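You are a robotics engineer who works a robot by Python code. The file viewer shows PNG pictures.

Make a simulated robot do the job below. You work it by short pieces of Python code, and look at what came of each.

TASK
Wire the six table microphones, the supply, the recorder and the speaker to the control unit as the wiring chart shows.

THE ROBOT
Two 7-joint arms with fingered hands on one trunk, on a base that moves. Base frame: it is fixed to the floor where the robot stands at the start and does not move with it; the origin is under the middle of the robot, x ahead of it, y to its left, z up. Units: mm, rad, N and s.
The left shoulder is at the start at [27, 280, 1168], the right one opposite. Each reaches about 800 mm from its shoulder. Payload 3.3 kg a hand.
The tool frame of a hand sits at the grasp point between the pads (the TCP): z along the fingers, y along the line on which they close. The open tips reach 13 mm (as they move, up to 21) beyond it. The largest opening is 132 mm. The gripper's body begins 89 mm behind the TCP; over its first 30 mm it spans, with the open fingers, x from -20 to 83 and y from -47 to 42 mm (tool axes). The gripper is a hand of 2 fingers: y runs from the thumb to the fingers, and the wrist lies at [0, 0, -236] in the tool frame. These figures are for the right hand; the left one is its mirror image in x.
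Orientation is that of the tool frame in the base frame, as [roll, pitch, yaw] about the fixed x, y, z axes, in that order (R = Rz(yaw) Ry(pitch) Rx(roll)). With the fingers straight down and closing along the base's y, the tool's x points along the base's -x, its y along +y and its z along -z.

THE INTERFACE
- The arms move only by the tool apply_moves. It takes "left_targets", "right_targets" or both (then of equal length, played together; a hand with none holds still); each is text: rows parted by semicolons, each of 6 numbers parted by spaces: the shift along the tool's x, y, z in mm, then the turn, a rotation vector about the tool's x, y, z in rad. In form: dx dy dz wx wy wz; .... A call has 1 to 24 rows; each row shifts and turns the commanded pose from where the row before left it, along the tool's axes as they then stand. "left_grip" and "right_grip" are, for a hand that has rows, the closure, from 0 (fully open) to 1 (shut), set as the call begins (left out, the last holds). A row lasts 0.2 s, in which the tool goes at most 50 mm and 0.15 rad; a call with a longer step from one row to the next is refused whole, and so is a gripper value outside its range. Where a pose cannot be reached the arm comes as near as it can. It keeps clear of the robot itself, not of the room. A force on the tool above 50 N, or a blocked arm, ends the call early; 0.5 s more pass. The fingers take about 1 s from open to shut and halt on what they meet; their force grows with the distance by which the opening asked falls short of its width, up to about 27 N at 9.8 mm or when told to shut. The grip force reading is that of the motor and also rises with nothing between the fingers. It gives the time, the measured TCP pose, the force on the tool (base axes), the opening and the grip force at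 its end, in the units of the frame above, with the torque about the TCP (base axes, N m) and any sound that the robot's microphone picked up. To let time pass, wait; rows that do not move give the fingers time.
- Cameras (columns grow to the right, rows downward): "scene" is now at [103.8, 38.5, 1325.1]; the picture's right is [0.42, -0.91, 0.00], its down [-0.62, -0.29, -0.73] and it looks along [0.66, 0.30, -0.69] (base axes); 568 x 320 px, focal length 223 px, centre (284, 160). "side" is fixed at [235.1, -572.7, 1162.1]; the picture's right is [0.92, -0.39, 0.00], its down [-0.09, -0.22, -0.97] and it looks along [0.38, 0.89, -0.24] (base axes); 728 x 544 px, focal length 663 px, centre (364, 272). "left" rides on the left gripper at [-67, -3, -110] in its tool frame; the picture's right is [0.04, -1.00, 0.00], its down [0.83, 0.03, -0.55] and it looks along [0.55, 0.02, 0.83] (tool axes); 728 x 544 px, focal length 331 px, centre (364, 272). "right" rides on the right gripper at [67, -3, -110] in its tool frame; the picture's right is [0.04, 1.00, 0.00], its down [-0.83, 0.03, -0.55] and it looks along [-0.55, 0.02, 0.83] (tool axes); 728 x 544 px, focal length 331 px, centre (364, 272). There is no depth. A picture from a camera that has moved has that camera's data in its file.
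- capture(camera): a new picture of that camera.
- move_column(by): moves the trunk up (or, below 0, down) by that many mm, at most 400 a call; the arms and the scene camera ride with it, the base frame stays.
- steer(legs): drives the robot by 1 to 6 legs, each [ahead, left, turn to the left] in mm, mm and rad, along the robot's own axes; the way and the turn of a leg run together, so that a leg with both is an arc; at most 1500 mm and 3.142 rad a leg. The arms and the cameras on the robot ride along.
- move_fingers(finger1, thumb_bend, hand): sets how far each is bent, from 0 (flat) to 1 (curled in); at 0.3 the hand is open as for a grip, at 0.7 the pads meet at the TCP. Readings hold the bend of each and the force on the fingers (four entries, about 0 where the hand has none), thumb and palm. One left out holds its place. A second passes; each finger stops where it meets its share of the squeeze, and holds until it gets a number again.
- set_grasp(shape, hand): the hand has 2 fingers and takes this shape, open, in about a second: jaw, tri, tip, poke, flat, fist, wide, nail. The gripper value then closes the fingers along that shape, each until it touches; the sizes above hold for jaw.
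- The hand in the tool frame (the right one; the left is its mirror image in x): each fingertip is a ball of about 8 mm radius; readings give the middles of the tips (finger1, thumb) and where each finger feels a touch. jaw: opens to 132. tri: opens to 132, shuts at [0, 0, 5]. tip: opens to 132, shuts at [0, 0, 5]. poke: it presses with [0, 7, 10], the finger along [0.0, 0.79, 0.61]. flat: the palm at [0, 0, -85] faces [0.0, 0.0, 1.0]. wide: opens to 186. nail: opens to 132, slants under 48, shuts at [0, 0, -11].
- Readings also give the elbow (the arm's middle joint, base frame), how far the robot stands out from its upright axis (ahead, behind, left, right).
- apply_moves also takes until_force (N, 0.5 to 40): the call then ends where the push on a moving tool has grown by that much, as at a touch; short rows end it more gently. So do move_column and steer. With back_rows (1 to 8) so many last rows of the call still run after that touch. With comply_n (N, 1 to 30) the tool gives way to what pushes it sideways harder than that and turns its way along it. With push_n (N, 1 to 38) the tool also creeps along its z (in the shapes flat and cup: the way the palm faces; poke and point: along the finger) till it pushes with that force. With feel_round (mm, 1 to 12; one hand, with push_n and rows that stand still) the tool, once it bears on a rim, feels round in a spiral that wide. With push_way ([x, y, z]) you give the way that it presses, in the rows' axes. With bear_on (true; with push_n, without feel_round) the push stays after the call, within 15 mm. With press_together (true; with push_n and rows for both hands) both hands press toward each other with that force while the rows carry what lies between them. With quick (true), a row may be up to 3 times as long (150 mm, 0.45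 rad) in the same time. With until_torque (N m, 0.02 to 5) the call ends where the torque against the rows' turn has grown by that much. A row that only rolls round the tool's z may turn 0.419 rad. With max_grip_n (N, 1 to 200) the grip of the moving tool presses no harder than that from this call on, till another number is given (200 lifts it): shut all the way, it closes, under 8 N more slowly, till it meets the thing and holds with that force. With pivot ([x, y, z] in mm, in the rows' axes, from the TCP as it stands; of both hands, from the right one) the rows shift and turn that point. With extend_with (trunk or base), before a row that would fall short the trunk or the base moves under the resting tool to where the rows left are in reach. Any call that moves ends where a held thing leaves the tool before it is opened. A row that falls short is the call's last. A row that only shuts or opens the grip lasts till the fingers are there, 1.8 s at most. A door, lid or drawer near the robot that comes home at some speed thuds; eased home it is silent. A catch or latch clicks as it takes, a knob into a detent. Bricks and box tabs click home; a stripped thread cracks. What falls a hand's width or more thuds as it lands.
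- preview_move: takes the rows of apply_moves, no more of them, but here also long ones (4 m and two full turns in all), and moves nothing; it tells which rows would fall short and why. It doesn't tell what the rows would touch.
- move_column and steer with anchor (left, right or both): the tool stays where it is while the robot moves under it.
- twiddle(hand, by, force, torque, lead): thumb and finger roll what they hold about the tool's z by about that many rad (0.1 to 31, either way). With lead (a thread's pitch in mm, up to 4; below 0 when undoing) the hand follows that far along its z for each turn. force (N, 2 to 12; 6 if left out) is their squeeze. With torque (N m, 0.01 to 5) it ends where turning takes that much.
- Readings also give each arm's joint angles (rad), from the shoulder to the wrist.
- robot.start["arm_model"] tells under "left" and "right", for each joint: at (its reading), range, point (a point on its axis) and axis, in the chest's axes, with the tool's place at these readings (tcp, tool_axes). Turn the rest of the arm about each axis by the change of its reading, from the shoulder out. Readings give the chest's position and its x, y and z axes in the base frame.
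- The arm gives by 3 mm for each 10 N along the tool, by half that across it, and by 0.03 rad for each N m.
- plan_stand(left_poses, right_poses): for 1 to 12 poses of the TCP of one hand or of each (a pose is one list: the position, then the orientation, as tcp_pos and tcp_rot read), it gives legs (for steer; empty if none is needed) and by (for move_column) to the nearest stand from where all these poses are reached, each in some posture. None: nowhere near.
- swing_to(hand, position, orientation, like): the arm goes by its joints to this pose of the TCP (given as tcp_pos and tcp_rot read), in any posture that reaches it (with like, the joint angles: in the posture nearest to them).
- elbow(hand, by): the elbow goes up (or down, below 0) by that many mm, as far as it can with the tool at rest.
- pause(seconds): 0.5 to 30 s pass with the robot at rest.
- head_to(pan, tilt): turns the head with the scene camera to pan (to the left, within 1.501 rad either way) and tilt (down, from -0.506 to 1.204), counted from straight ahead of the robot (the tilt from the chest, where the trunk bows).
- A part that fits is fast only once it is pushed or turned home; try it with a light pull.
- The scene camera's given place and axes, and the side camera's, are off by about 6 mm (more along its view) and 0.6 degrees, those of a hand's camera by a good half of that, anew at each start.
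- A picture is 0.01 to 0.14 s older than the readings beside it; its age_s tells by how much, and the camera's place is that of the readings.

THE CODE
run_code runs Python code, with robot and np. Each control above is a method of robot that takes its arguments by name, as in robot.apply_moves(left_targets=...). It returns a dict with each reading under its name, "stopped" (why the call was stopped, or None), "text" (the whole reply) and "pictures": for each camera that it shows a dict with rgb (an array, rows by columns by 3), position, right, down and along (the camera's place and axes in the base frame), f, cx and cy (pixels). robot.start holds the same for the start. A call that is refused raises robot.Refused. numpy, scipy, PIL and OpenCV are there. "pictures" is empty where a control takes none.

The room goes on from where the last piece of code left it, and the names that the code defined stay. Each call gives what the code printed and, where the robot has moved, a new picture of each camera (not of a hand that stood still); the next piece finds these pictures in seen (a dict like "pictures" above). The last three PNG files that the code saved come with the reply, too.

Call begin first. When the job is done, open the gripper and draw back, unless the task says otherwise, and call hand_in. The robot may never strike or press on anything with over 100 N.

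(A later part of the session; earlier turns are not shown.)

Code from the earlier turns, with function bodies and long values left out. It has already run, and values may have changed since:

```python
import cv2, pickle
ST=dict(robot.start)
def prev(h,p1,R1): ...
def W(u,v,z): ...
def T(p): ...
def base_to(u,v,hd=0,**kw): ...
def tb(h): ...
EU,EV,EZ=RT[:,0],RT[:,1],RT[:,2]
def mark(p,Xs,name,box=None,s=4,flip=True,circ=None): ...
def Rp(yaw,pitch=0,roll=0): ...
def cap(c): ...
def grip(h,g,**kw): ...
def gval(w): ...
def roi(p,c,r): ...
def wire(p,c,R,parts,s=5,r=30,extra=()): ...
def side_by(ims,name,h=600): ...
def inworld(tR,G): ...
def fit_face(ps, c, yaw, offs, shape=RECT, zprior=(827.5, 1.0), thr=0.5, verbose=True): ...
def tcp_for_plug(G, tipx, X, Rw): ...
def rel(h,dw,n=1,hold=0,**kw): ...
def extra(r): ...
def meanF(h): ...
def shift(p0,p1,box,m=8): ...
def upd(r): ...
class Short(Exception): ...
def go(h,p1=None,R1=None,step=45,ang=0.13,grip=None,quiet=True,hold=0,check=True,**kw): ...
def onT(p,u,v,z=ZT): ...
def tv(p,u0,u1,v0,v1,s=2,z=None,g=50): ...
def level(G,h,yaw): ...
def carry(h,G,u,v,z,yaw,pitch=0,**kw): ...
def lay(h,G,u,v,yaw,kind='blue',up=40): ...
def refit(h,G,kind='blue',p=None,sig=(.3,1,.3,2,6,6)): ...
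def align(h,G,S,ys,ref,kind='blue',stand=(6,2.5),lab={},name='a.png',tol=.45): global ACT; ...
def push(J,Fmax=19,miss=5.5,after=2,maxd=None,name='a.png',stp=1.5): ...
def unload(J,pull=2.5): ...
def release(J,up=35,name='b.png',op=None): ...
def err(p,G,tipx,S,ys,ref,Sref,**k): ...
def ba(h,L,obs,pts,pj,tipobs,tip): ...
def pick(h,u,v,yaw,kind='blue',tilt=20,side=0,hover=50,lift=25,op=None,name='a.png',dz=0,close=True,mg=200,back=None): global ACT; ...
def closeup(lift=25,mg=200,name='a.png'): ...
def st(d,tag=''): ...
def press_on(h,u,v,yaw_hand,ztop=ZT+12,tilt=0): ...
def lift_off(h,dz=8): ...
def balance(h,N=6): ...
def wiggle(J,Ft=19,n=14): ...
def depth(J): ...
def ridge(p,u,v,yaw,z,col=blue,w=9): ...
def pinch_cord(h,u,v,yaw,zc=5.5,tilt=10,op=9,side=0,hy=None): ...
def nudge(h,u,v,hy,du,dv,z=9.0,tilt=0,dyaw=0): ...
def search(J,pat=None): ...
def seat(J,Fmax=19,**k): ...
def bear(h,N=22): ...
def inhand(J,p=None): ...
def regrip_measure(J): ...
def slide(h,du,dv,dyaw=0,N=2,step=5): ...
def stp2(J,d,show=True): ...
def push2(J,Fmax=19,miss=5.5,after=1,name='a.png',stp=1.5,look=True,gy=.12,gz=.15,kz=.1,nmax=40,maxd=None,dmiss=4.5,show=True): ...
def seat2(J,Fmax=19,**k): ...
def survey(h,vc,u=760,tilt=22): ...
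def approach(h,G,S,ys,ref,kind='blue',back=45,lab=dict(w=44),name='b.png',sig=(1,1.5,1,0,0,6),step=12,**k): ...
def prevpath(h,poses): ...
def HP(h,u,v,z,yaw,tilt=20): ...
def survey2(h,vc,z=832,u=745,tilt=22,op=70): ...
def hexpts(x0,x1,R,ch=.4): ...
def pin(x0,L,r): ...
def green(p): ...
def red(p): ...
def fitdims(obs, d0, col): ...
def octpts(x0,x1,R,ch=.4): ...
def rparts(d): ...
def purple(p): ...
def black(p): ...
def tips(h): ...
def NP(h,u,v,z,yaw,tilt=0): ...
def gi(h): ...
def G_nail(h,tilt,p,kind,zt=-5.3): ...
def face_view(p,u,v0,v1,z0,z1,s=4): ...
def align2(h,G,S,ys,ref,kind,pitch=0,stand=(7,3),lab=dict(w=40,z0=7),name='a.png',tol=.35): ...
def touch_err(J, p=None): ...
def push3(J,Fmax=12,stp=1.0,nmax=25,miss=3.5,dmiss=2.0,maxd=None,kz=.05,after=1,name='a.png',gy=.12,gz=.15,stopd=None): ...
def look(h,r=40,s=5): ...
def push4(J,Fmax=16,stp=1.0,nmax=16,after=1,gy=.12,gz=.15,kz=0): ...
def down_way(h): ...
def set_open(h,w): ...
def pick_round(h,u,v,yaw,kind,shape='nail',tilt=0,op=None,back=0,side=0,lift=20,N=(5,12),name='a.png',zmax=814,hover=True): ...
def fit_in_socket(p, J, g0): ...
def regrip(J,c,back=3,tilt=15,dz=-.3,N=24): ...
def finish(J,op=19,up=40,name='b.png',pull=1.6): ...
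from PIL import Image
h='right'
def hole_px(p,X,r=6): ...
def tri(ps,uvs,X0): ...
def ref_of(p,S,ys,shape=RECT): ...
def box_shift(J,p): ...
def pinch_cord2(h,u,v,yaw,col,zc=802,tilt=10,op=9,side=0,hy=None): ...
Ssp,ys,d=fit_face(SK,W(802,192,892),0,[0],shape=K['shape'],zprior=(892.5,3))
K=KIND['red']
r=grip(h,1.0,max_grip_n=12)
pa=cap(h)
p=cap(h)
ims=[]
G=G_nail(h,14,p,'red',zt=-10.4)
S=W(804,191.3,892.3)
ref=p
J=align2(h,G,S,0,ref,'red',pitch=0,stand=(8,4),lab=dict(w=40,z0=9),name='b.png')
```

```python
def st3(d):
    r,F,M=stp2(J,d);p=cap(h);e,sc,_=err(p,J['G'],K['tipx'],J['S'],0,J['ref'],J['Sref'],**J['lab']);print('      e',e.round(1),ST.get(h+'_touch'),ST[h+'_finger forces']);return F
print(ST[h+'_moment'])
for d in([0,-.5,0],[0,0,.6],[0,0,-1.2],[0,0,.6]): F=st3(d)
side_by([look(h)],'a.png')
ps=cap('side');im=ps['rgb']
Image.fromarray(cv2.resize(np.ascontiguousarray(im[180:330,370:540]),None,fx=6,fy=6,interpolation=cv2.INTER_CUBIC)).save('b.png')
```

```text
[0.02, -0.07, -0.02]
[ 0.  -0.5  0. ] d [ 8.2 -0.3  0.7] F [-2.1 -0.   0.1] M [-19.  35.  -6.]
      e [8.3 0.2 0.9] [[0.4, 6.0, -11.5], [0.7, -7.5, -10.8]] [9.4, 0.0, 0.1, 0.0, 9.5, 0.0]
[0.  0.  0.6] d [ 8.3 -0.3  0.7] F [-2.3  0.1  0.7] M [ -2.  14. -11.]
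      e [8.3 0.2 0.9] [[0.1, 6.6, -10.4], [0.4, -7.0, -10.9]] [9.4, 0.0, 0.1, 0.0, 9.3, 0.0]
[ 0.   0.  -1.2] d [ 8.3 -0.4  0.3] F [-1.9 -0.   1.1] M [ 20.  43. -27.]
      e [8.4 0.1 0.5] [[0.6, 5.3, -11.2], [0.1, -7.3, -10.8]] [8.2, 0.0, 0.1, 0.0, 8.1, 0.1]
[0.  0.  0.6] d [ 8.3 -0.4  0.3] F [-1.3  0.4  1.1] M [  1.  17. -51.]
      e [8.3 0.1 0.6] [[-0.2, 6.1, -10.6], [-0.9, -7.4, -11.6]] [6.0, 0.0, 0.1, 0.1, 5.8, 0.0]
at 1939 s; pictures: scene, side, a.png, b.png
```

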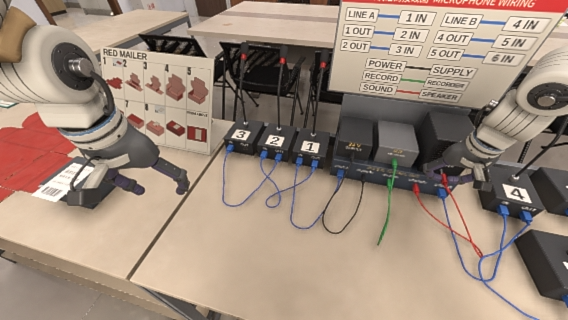

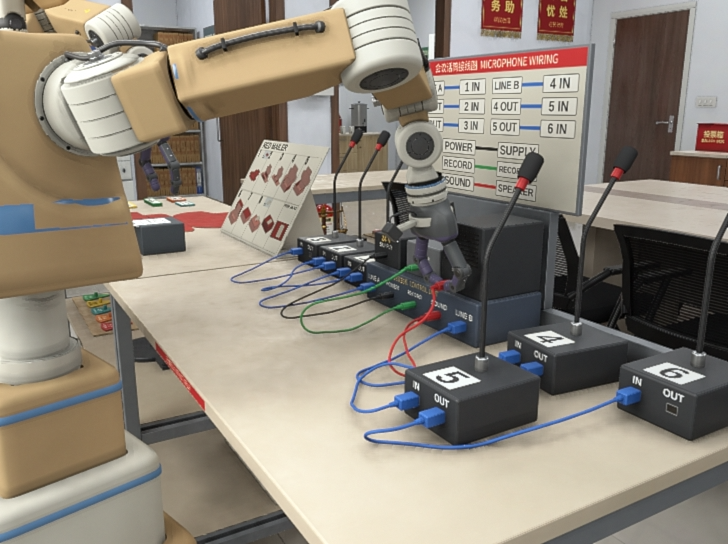

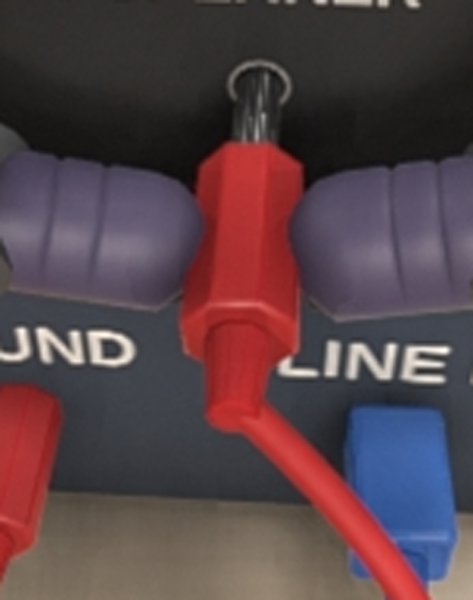

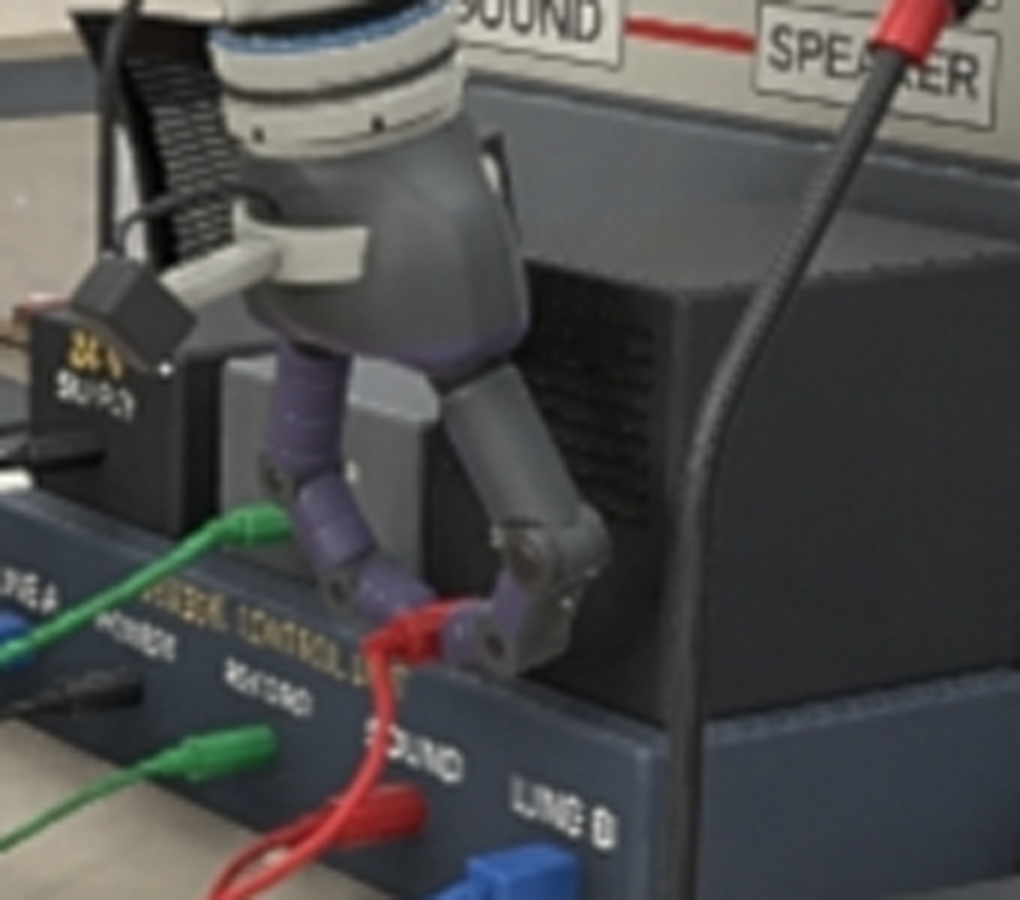

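```python
push3(J,Fmax=4.5,miss=9,dmiss=0,stopd=15,nmax=12);gi(h)
```

```text
[ 7.7 -1.4 -0.1] F [-3.4  0.4  1. ] e [ 9.3 -0.4  0.8] if touching [ 0.  -0.6  7.5] 0.98 op 9.3
[ 7.7 -1.4 -0.2] F [-3.3  0.6  0.4] e [ 9.3 -0.4  0.8] if touching [-0.  -0.6  7.5] 0.98 op 9.3
[9.6 0.2 0.4] F [-4.1  0.2  0.3] e [11.  -0.4  0.9] if touching [-0.  -0.7  8.9] 0.98 op 9.3
[11.7 -0.3  2.2] F [-3.7  0.   0.9] e [12.3 -0.2  0.9] if touching [ 0.  -0.5 10. ] 0.97 op 9.3
[11.7 -0.4  2.3] F [-2.8  0.2  0.5] e [12.2 -0.1  1. ] if touching [ 0.  -0.5 10. ] 0.98 op 9.3
[12.2  1.   2.5] F [-3.1 -0.4  0.4] e [13.1  0.4  1.5] if touching [ 0.   0.1 11.3] 0.97 op 9.3
[12.9 -0.1  1.8] F [-1.9  0.6 -0.4] e [14.4 -0.7  1.7] if touching [ 0.  -1.2 12.7] 0.98 op 9.1
[16.1 -0.4  1.1] F [-3.5  0.4 -0. ] e [16.6 -0.4  1.5] if touching [ 0.  -1.  14.3] 0.98 op 9.1
end: stopd snap False
tips [776.6 191.7 895.1] [[0.2, 10.9, -12.4], [0.1, -12.6, -11.5]] touch [[0.5, 6.0, -11.2], [0.8, -7.5, -10.9]] ff [10.1, 0.0, 0.0, 0.0, 9.8, 0.0] open 9.1 gf 11.7 F [-3.5  0.4 -0. ]
at 1946 s; pictures: scene, right, side, a.png
```

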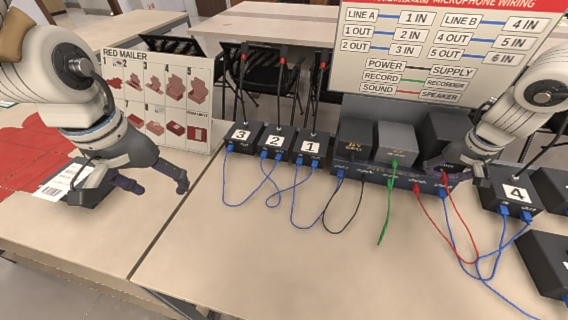

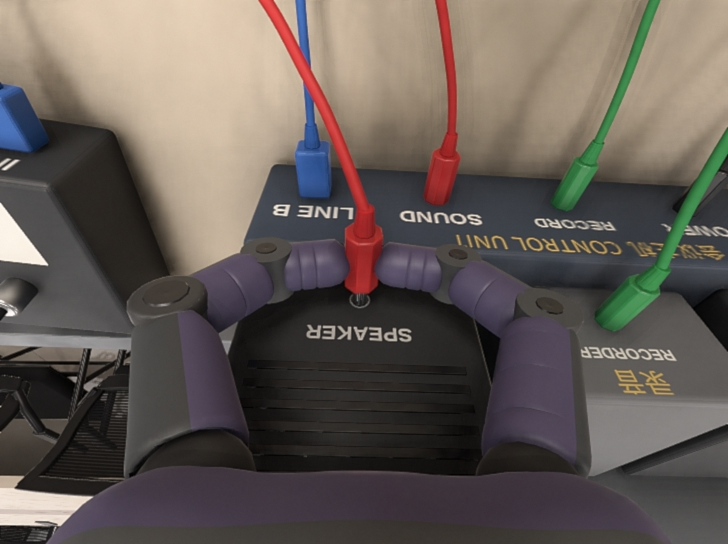

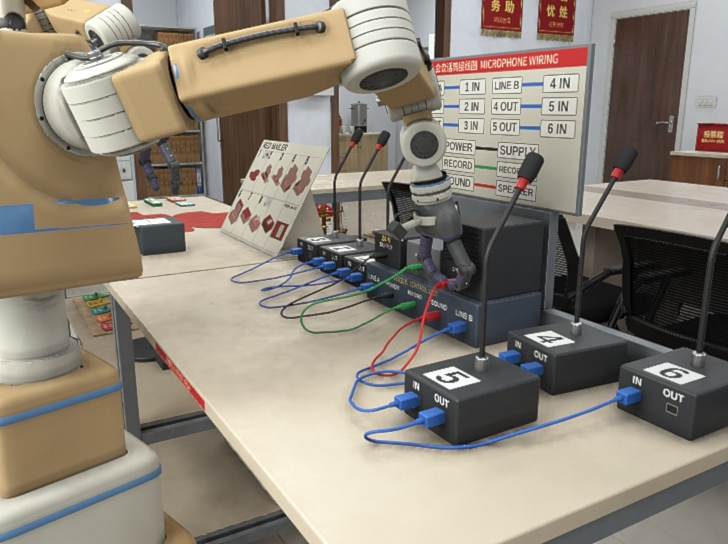

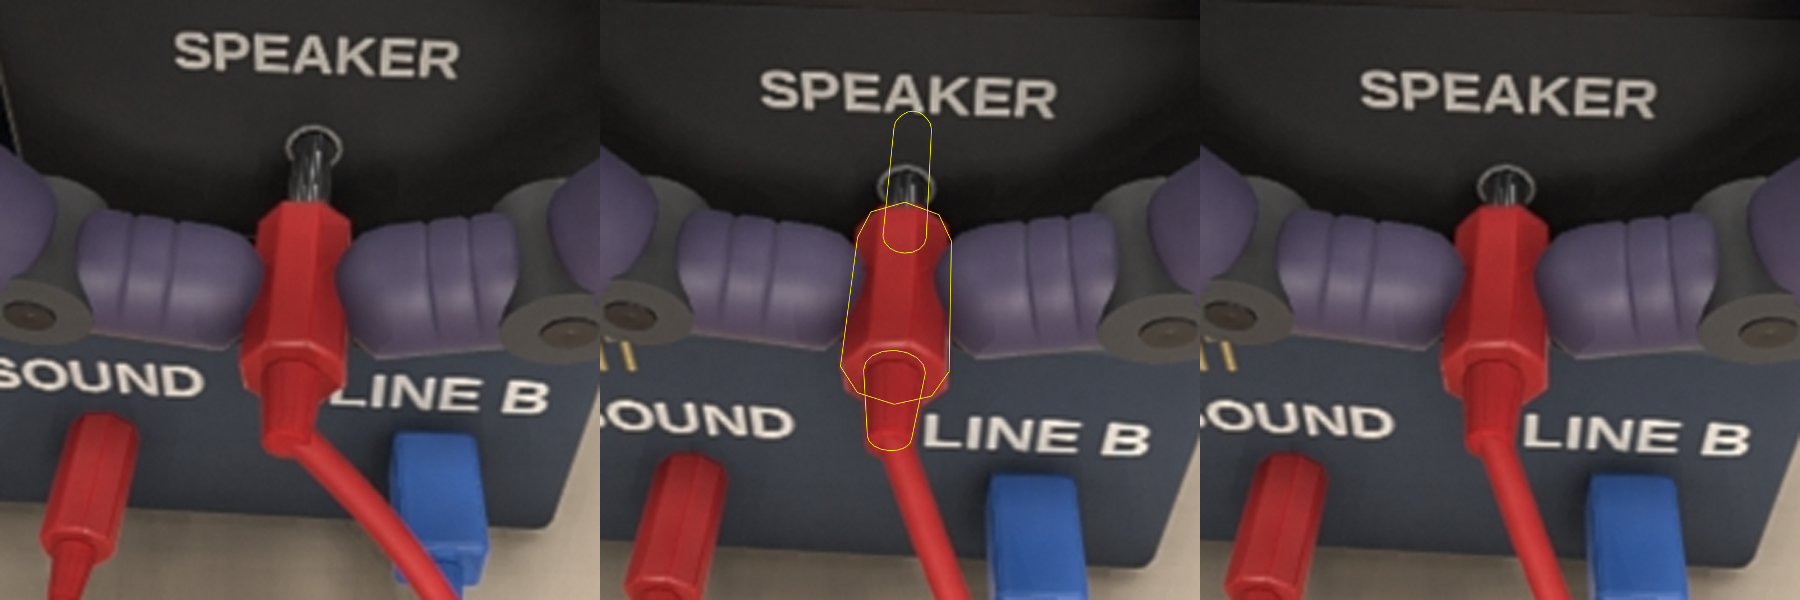

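```python
rel(h,-EU*.6,1,3);print(T(meanF(h)).round(1))
grip(h,gval(22),max_grip_n=200);upd(robot.pause(seconds=.8));gi(h)
p=cap(h);x,e,c,R,sc=fit_in_socket(p,J,14);print(x,e,sc,T(c).round(1))
side_by([wire(p,c,R,K['parts'],r=35),mark(p,[],None,roi(p,c,35),5)],'b.png')
c=W(T(c)[0],T(c)[1],893)
ims=regrip(J,c,back=5,tilt=22,dz=-1);side_by(ims,'a.png');print(T(meanF(h)).round(1))
```

```text
[-2.1 -0.4  0.7]
tips [775.8 192.3 896.5] [[0.0, 19.2, -11.2], [-0.3, -20.9, -12.7]] touch None ff [0.0, 0.0, 0.1, 0.1, 0.0, 0.1] open 22.1 gf 0.1 F [ 0.2 -0.1  0.1]
[11.9 -0.6  1.5] 0.063 0.98 [779.5 191.8 892.1]
tips [774.3 190.9 890.7] [[-0.3, 11.5, -11.6], [0.0, -15.5, -12.3]] touch [[-0.8, 4.2, -12.6], [0.4, -7.7, -13.1]] ff [3.2, 0.1, 0.0, 0.0, 2.5, 0.0] open 9.8 gf 4.1 F [1.1 0.8 0.4]
tips [773.3 189.8 890. ] [[0.5, 9.3, -11.3], [-0.1, -13.6, -12.1]] touch [[-1.0, 5.4, -13.6], [-1.2, -7.4, -14.3]] ff [19.7, 0.0, 0.0, 0.1, 19.2, 0.0] open 6.0 gf 23.6 F [ 1.2  1.  -0. ]
[ 1.2  1.  -0. ]
at 1954 s; pictures: scene, right, side, b.png, a.png
```

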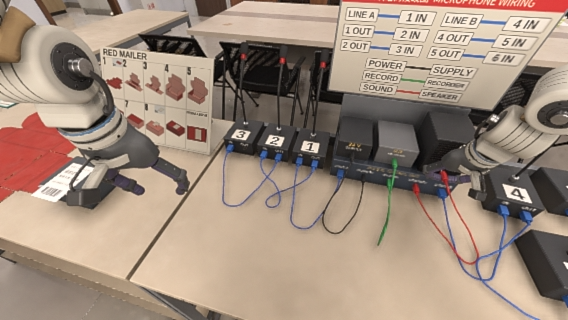

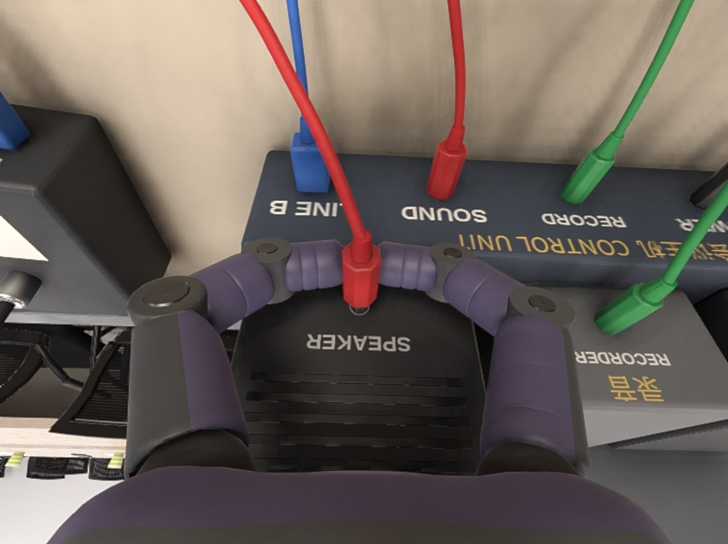

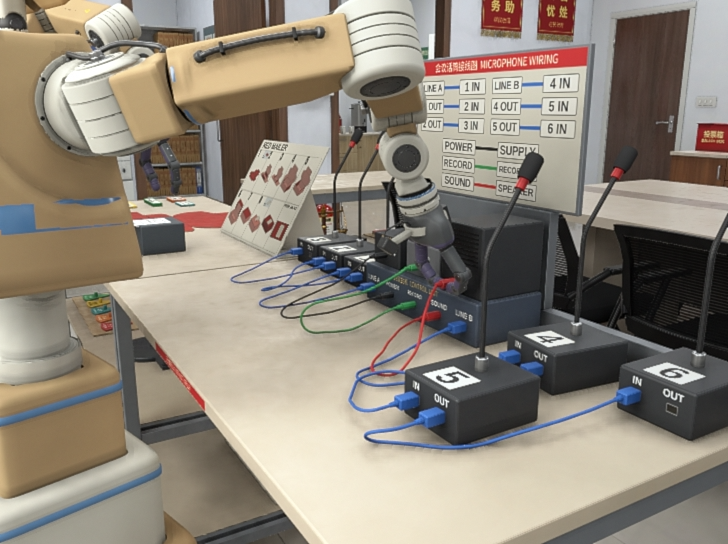

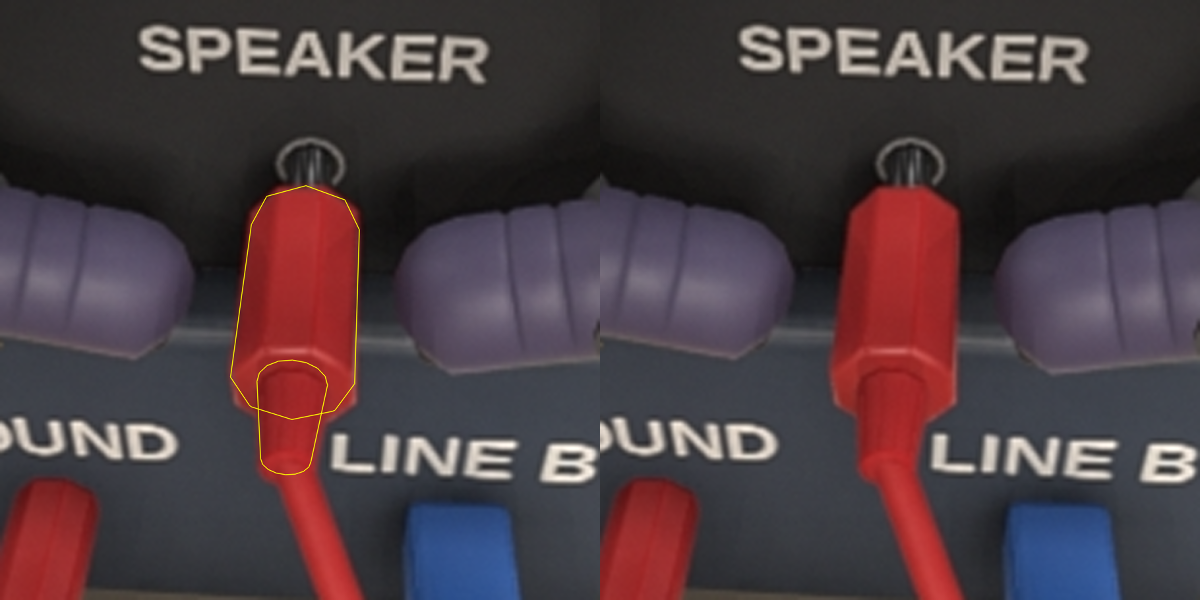

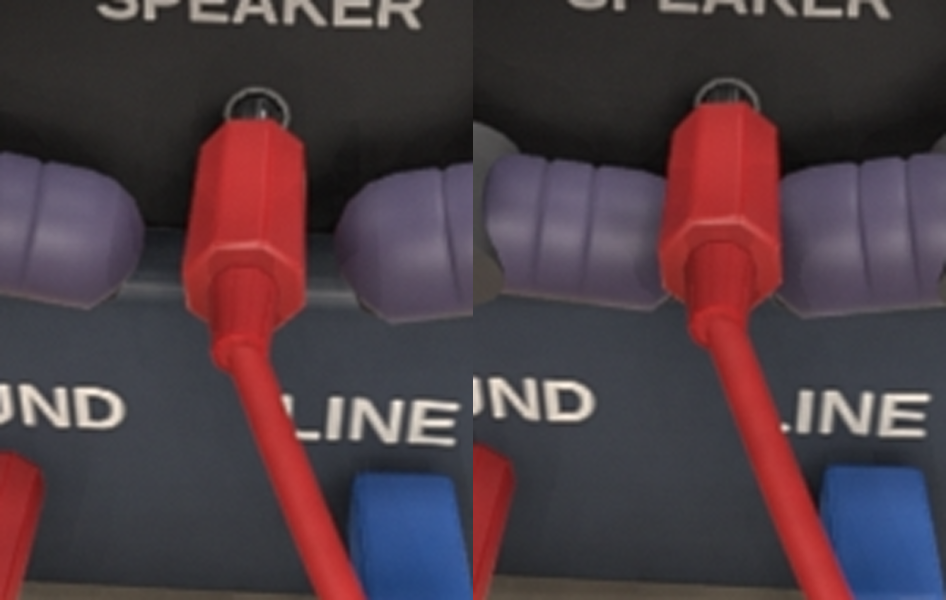

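```python
grip(h,gval(20),max_grip_n=200);upd(robot.pause(seconds=.6))
rel(h,W(.5,.8,3.0),1,3)
grip(h,1.0,max_grip_n=4);upd(robot.pause(seconds=1));gi(h)
grip(h,1.0,max_grip_n=24);upd(robot.pause(seconds=1));gi(h);ims=[look(h)]
if ST[h+'_gripper_force']>18 and ST[h+'_opening']>6.8:
    sn,why=push4(J,Fmax=15,nmax=24);ims.append(look(h));box_shift(J,cap(h))
side_by(ims,'a.png')
```

```text
tips [775.6 192.5 892.4] [[-0.5, 10.9, -10.2], [0.9, -15.1, -11.2]] touch [[-0.4, 4.3, -11.5], [-0.3, -9.4, -12.2]] ff [3.4, 0.1, 0.0, 0.1, 3.8, 0.0] open 9.3 gf 4.0 F [ 0.1 -0.8  0.2]
tips [775.9 191.8 893.2] [[0.1, 9.9, -11.3], [-0.6, -14.8, -12.1]] touch [[0.1, 4.4, -11.9], [-0.5, -8.4, -13.2]] ff [20.9, 0.0, 0.0, 0.0, 21.5, 0.1] open 7.0 gf 24.2 F [-0.7 -0.7  0.1]
[-28.2   0.5   0.9] F [-1.  -0.6  0. ] op 7.0
[-27.8   0.6   2.4] F [-4.  -0.2  0.2] op 6.9
[-27.5   0.5   2.4] F [-6.7  0.3 -0.2] op 6.9
[-26.8   0.2   0.6] F [-6.4 -0.1 -0.1] op 6.9
[-25.4  -0.6   1.5] F [-6.5 -0.6 -0.3] op 6.9
[-25.5   0.9   1. ] F [-6.8  0.   0.4] op 6.9
[-25.5   0.9   1. ] F [-6.6 -0.7 -0.1] op 6.9
[-23.4   1.1   2.2] F [-6.6 -0.   0. ] op 6.9
[-21.2   0.4   1.1] F [-7.7 -0.4 -0.2] op 7.1
[-21.2   0.5   1. ] F [-7.6 -0.2 -0.2] op 7.1
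[-21.    2.    1.5] F [-8.3 -0.5  0. ] op 7.2
[-20.3   1.2   0.3] F [-7.4 -0.6 -0.4] op 7.2
[-18.    0.9   0.8] F [-7.2 -0.1  0.1] op 7.1
[-17.9   0.9   0.8] F [-6.9 -0.6 -0. ] op 7.1
[-17.2  -0.6   1.7] F [-9.   0.1 -0.1] op 7.1
[-17.1  -0.1   1.7] F [-9.1  0.2 -0.3] op 7.1
[-16.8  -0.2   1.6] F [-9.1 -0.1  0.2] op 7.1
[-14.5   0.9   2.1] F [-7.5 -0.7  0.2] op 7.1
[-14.    0.9   2.3] F [-8.1 -0.6 -0.1] op 7.1
[-11.8   0.7   0.7] F [-8.3 -0.1 -0.2] op 7.1
end near face False
0 [5.8 0.9 0. ] 0.72
4 [6.8 0.8 0. ] 0.9
8 [7.8 0.9 0. ] 0.97
12 [8.7 0.9 0. ] 0.88
at 1980 s; pictures: scene, right, side, a.png
```

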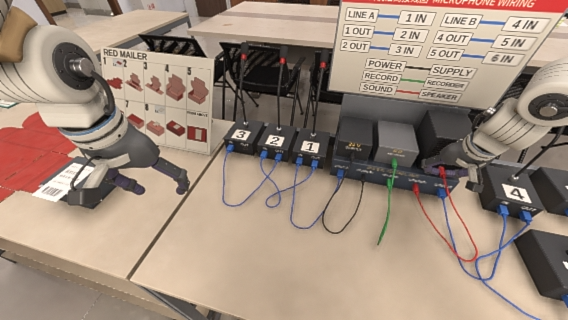

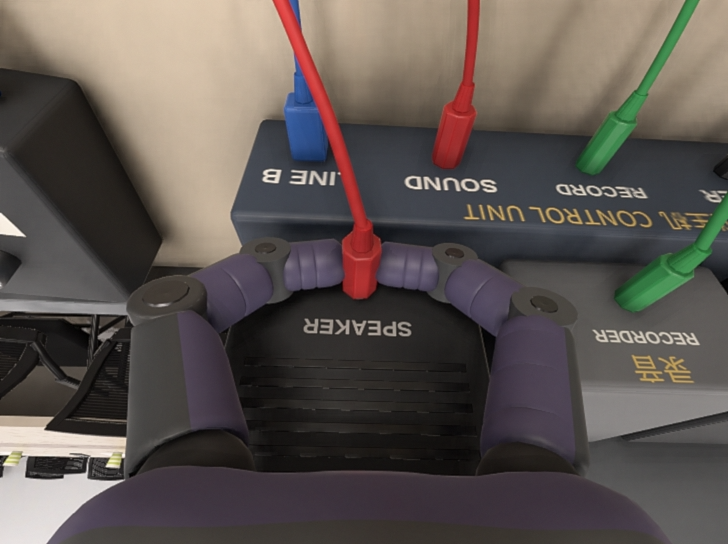

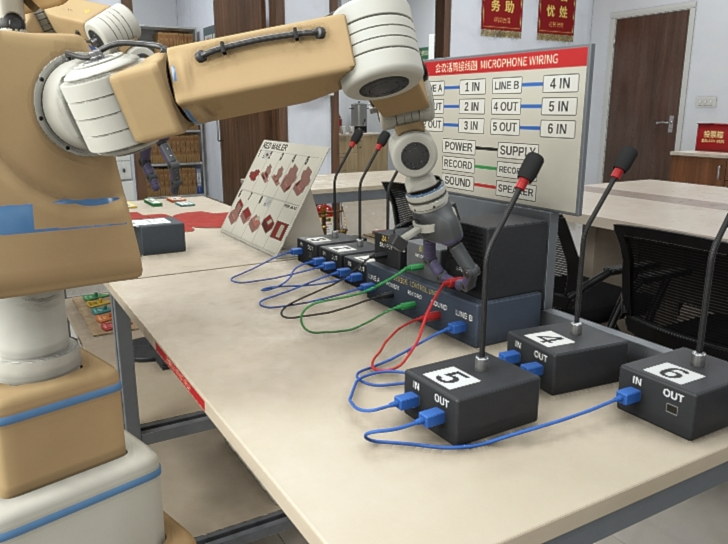

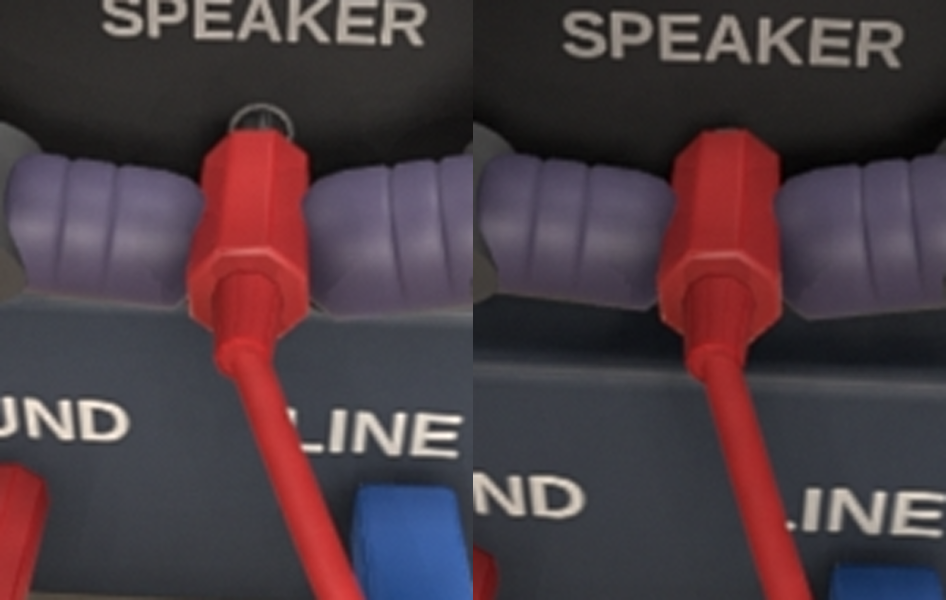

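```python
J['S']=J['S']+EU*7.5+EV*.8
sn,why=push4(J,Fmax=15,nmax=10);box_shift(J,cap(h));side_by([look(h)],'a.png')
```

```text
[-17.7  -0.1   0.2] F [-7.  -0.6 -0.1] op 7.1
[-17.2  -0.2   0.4] F [-8.4 -0.6  0. ] op 7.1
[-16.9  -0.9   1.8] F [-8.7 -1.2  0.1] op 7.1
   HEARD snap t 1983.1
[-15.   -0.3   1.1] F [-8.1 -0.8 -0.1] op 7.1
[-14.8  -0.4   1.2] F [-9.6 -0.9 -0.3] op 7.1
end snap True
0 [2.4 0.1 0. ] 0.97
4 [3.3 0.1 0. ] 0.91
8 [4.2 0.1 0. ] 0.76
12 [ 5.1 -0.1  0. ] 0.65
at 1984 s; pictures: scene, right, side, a.png
```

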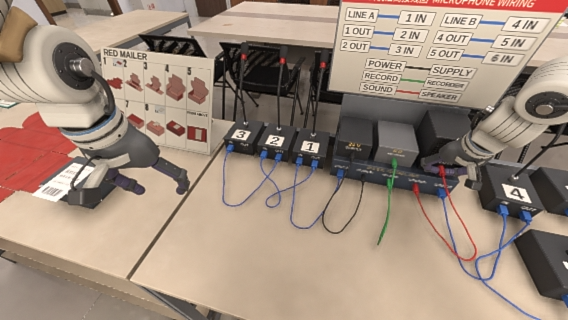

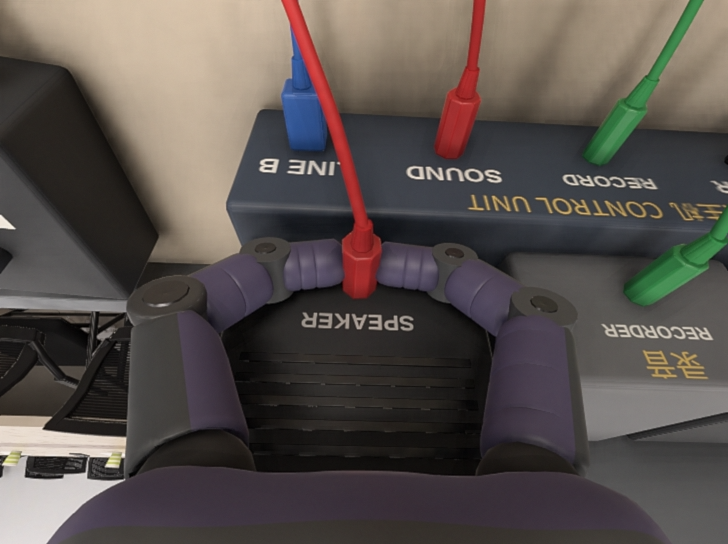

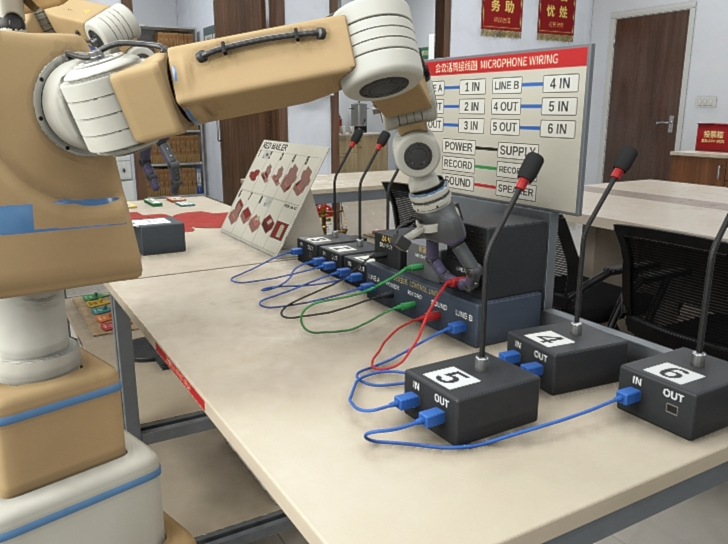

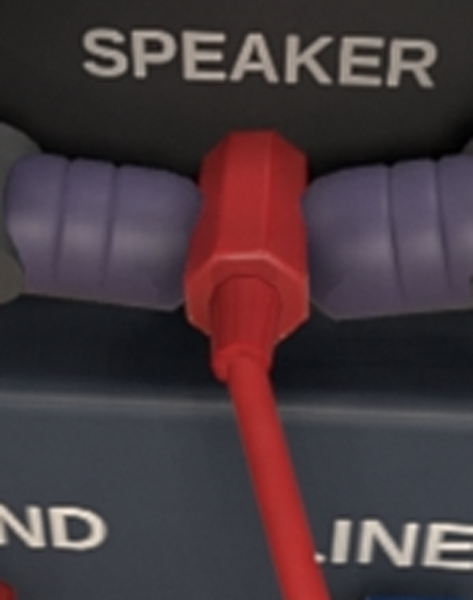

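```python
J['S']=J['S']+EU*2
finish(J,op=21)
```

```text
[-16.6  -0.4   1.2] [-11.9  -0.6  -0. ]
unload [[-12, -1, 0], [-9, 0, 0], [-2, -1, 0], [0, 0, 0], [5, 1, 0]]
[-17.9  -0.3   0.8]
gap,yaw,pitch [-1.9 -0.6 12.7] 0.078 0.95
at 1992 s; pictures: scene, right, side, b.png
```

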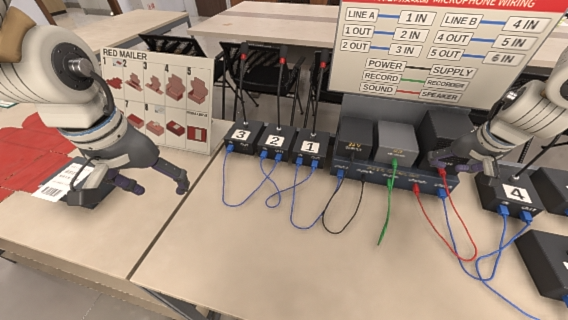

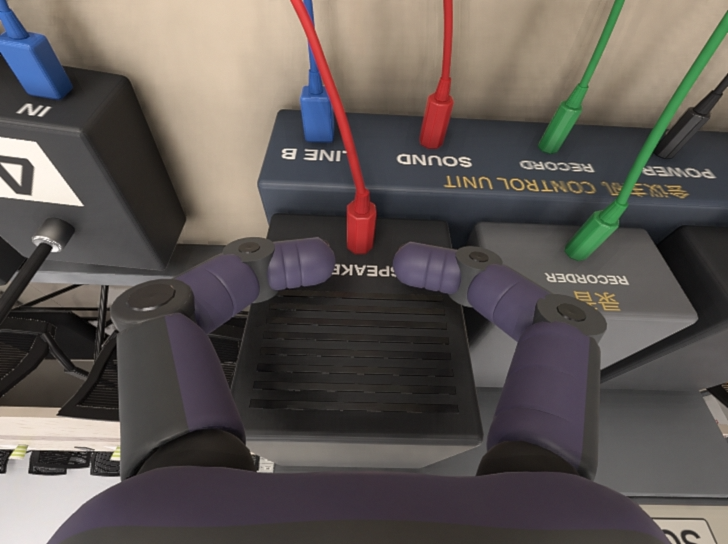

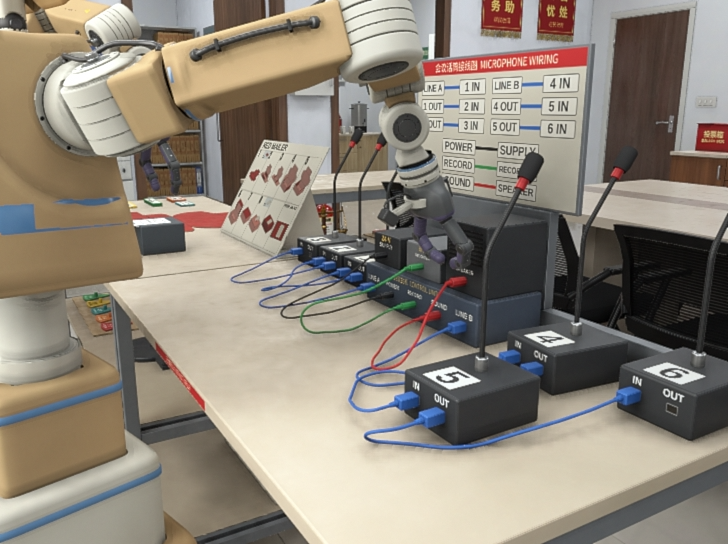

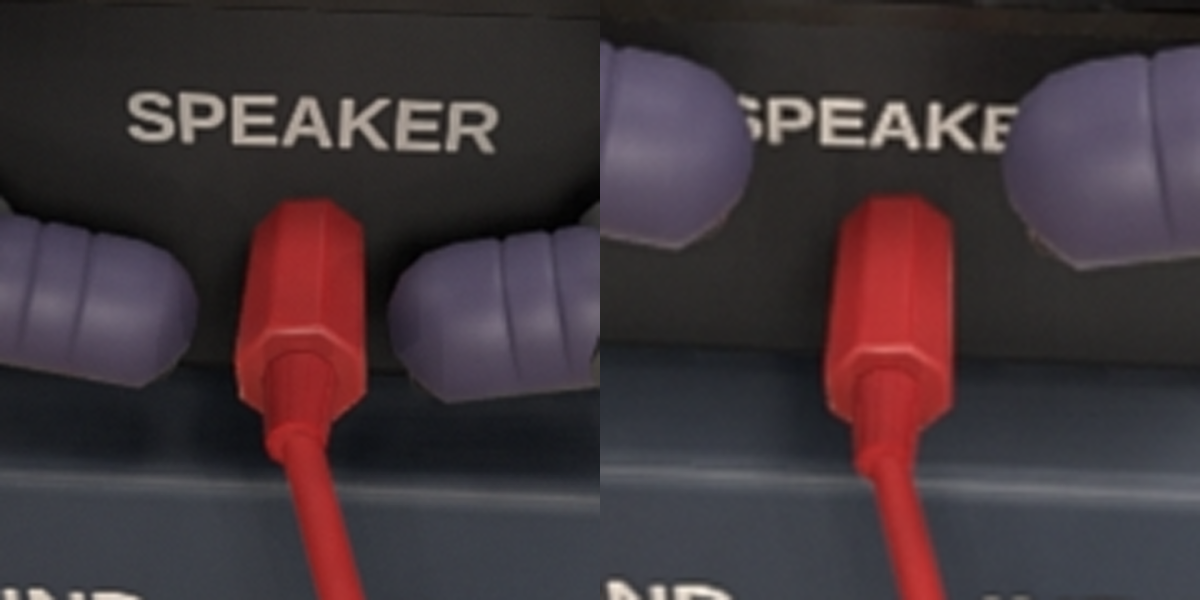

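```python
go(h,*NP(h,735,230,975,0,12),step=15)
upd(robot.set_grasp(shape='jaw',hand=h))
go(h,*HP(h,765,305,965,0,0),step=15,hold=4);p=cap(h)
pts={'SUPPLY':(800,415,892),'RECORDER':(800,306,892),'SPEAKER':(803,192,892),'LINE A':(781,440,829),'POWER':(781,371,829),'RECORD':(781,302,829),'SOUND':(781,231,829),'LINE B':(781,162,829)}
def crops(p,keys,r=28): 
    out=[]
    for k in keys:
        im=np.ascontiguousarray(mark(p,[],None,roi(p,W(*pts[k]),r),6));im=cv2.resize(im,(400,400),interpolation=cv2.INTER_CUBIC)
        im=np.clip(255*(im/255.)**.7,0,255).astype('uint8');cv2.putText(im,k,(5,20),0,.6,(255,255,0),2);out.append(im)
    return out
side_by(crops(p,['SUPPLY','RECORDER','SPEAKER']),'a.png',500)
side_by(crops(p,['LINE A','POWER','RECORD','SOUND','LINE B']),'b.png',380)
```

```text
at 1998 s; pictures: scene, right, side, a.png, b.png
```

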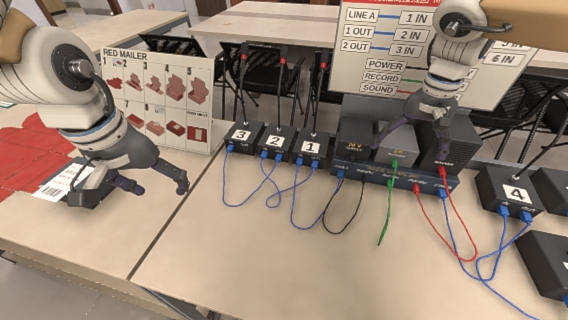

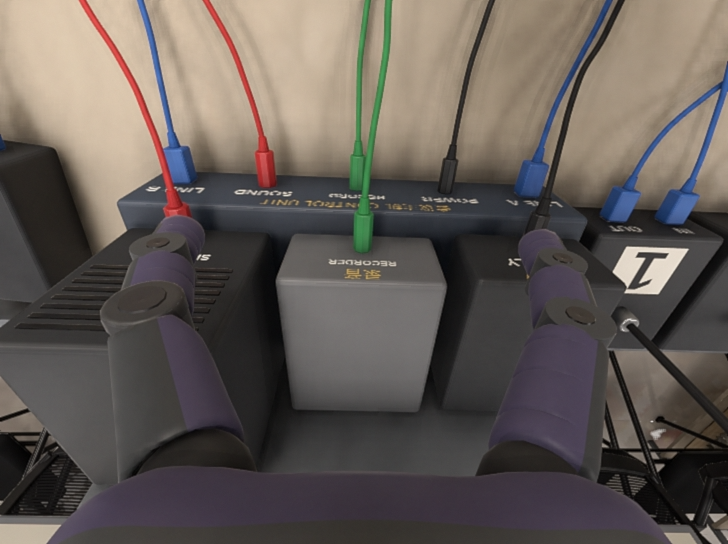

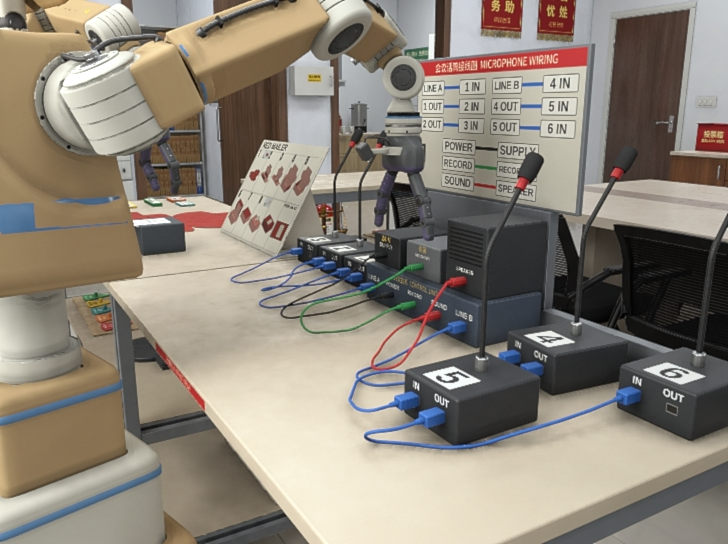

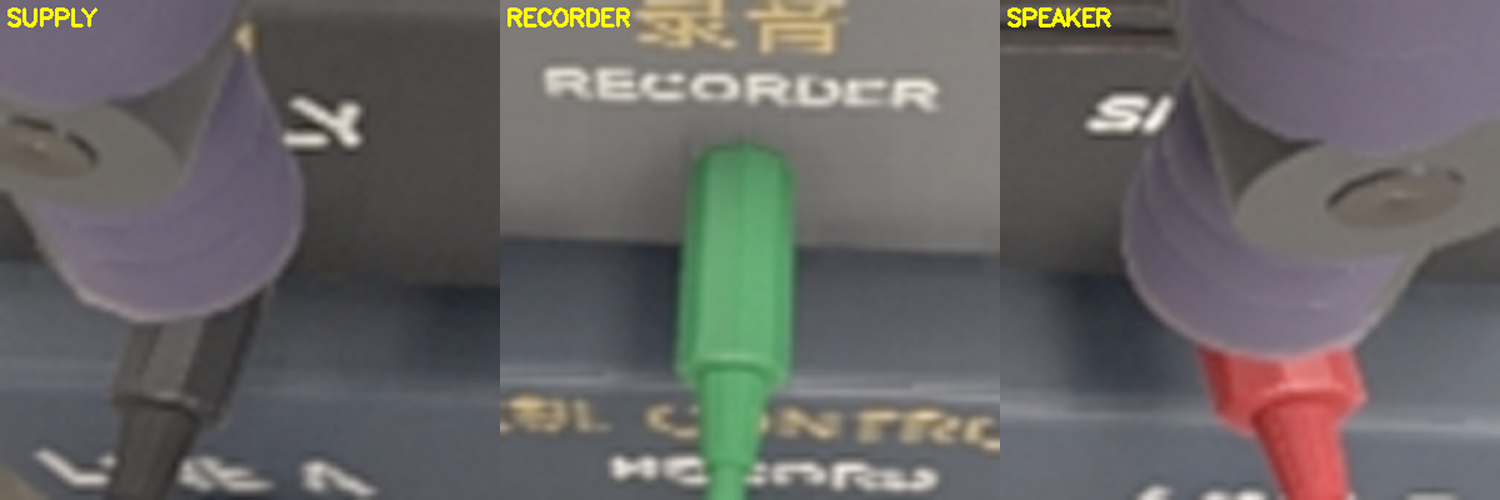

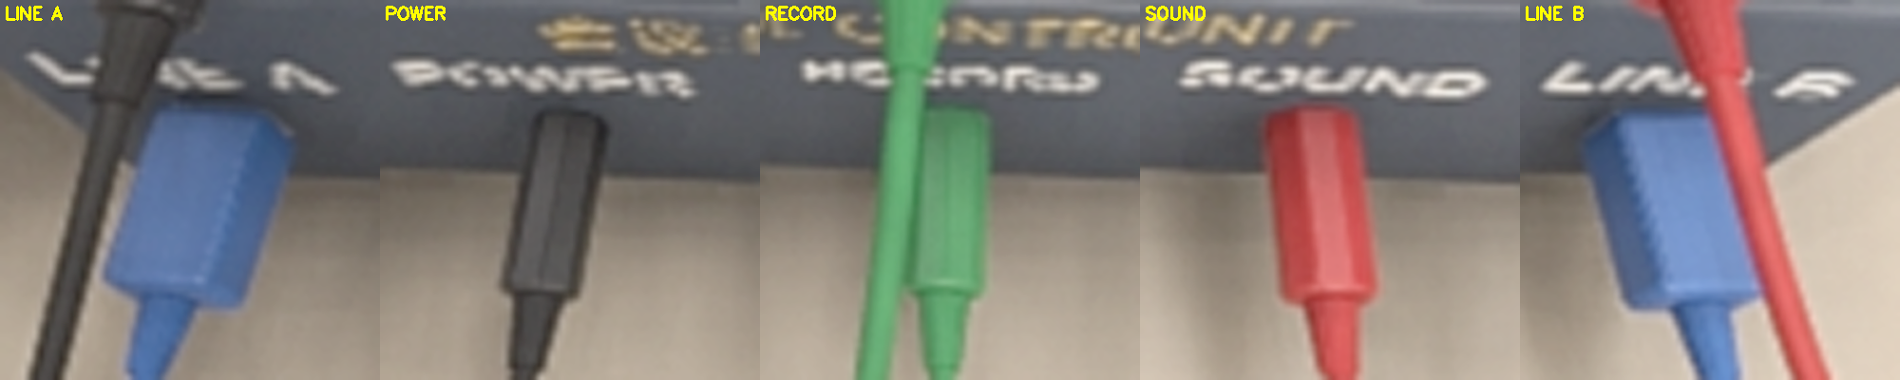

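```python
grip(h,gval(8),max_grip_n=200);upd(robot.pause(seconds=.6));p=cap(h)
side_by(crops(p,['SUPPLY','RECORDER','SPEAKER']),'a.png',500)
go(h,*HP(h,680,305,985,0,0),step=20)
go(h,*HP(h,640,140,990,-35,10),step=25,hold=4);pR=cap(h)
Image.fromarray(np.ascontiguousarray(mark(pR,[],None,None,2))).save('b.png')
tb('left');print(prev('left',*HP('left',690,660,960,0,10))[:60])
go('left',*HP('left',690,660,960,0,10),step=25,hold=4,grip=gval(8));pL=cap('left')
Image.fromarray(np.ascontiguousarray(mark(pL,[],None,None,2))).save('c.png')
```

```text
left T [ 490.8  758.9 1005.1] F [ 0.   0.8 -0.6] J [2.395, 0.553, -1.965, 2.192, -1.225, 0.382, 1.613]
every row is in reach
left fingertips at the last pose, as n
at 2009 s; pictures: scene, right, left, side, a.png, b.png, c.png
```

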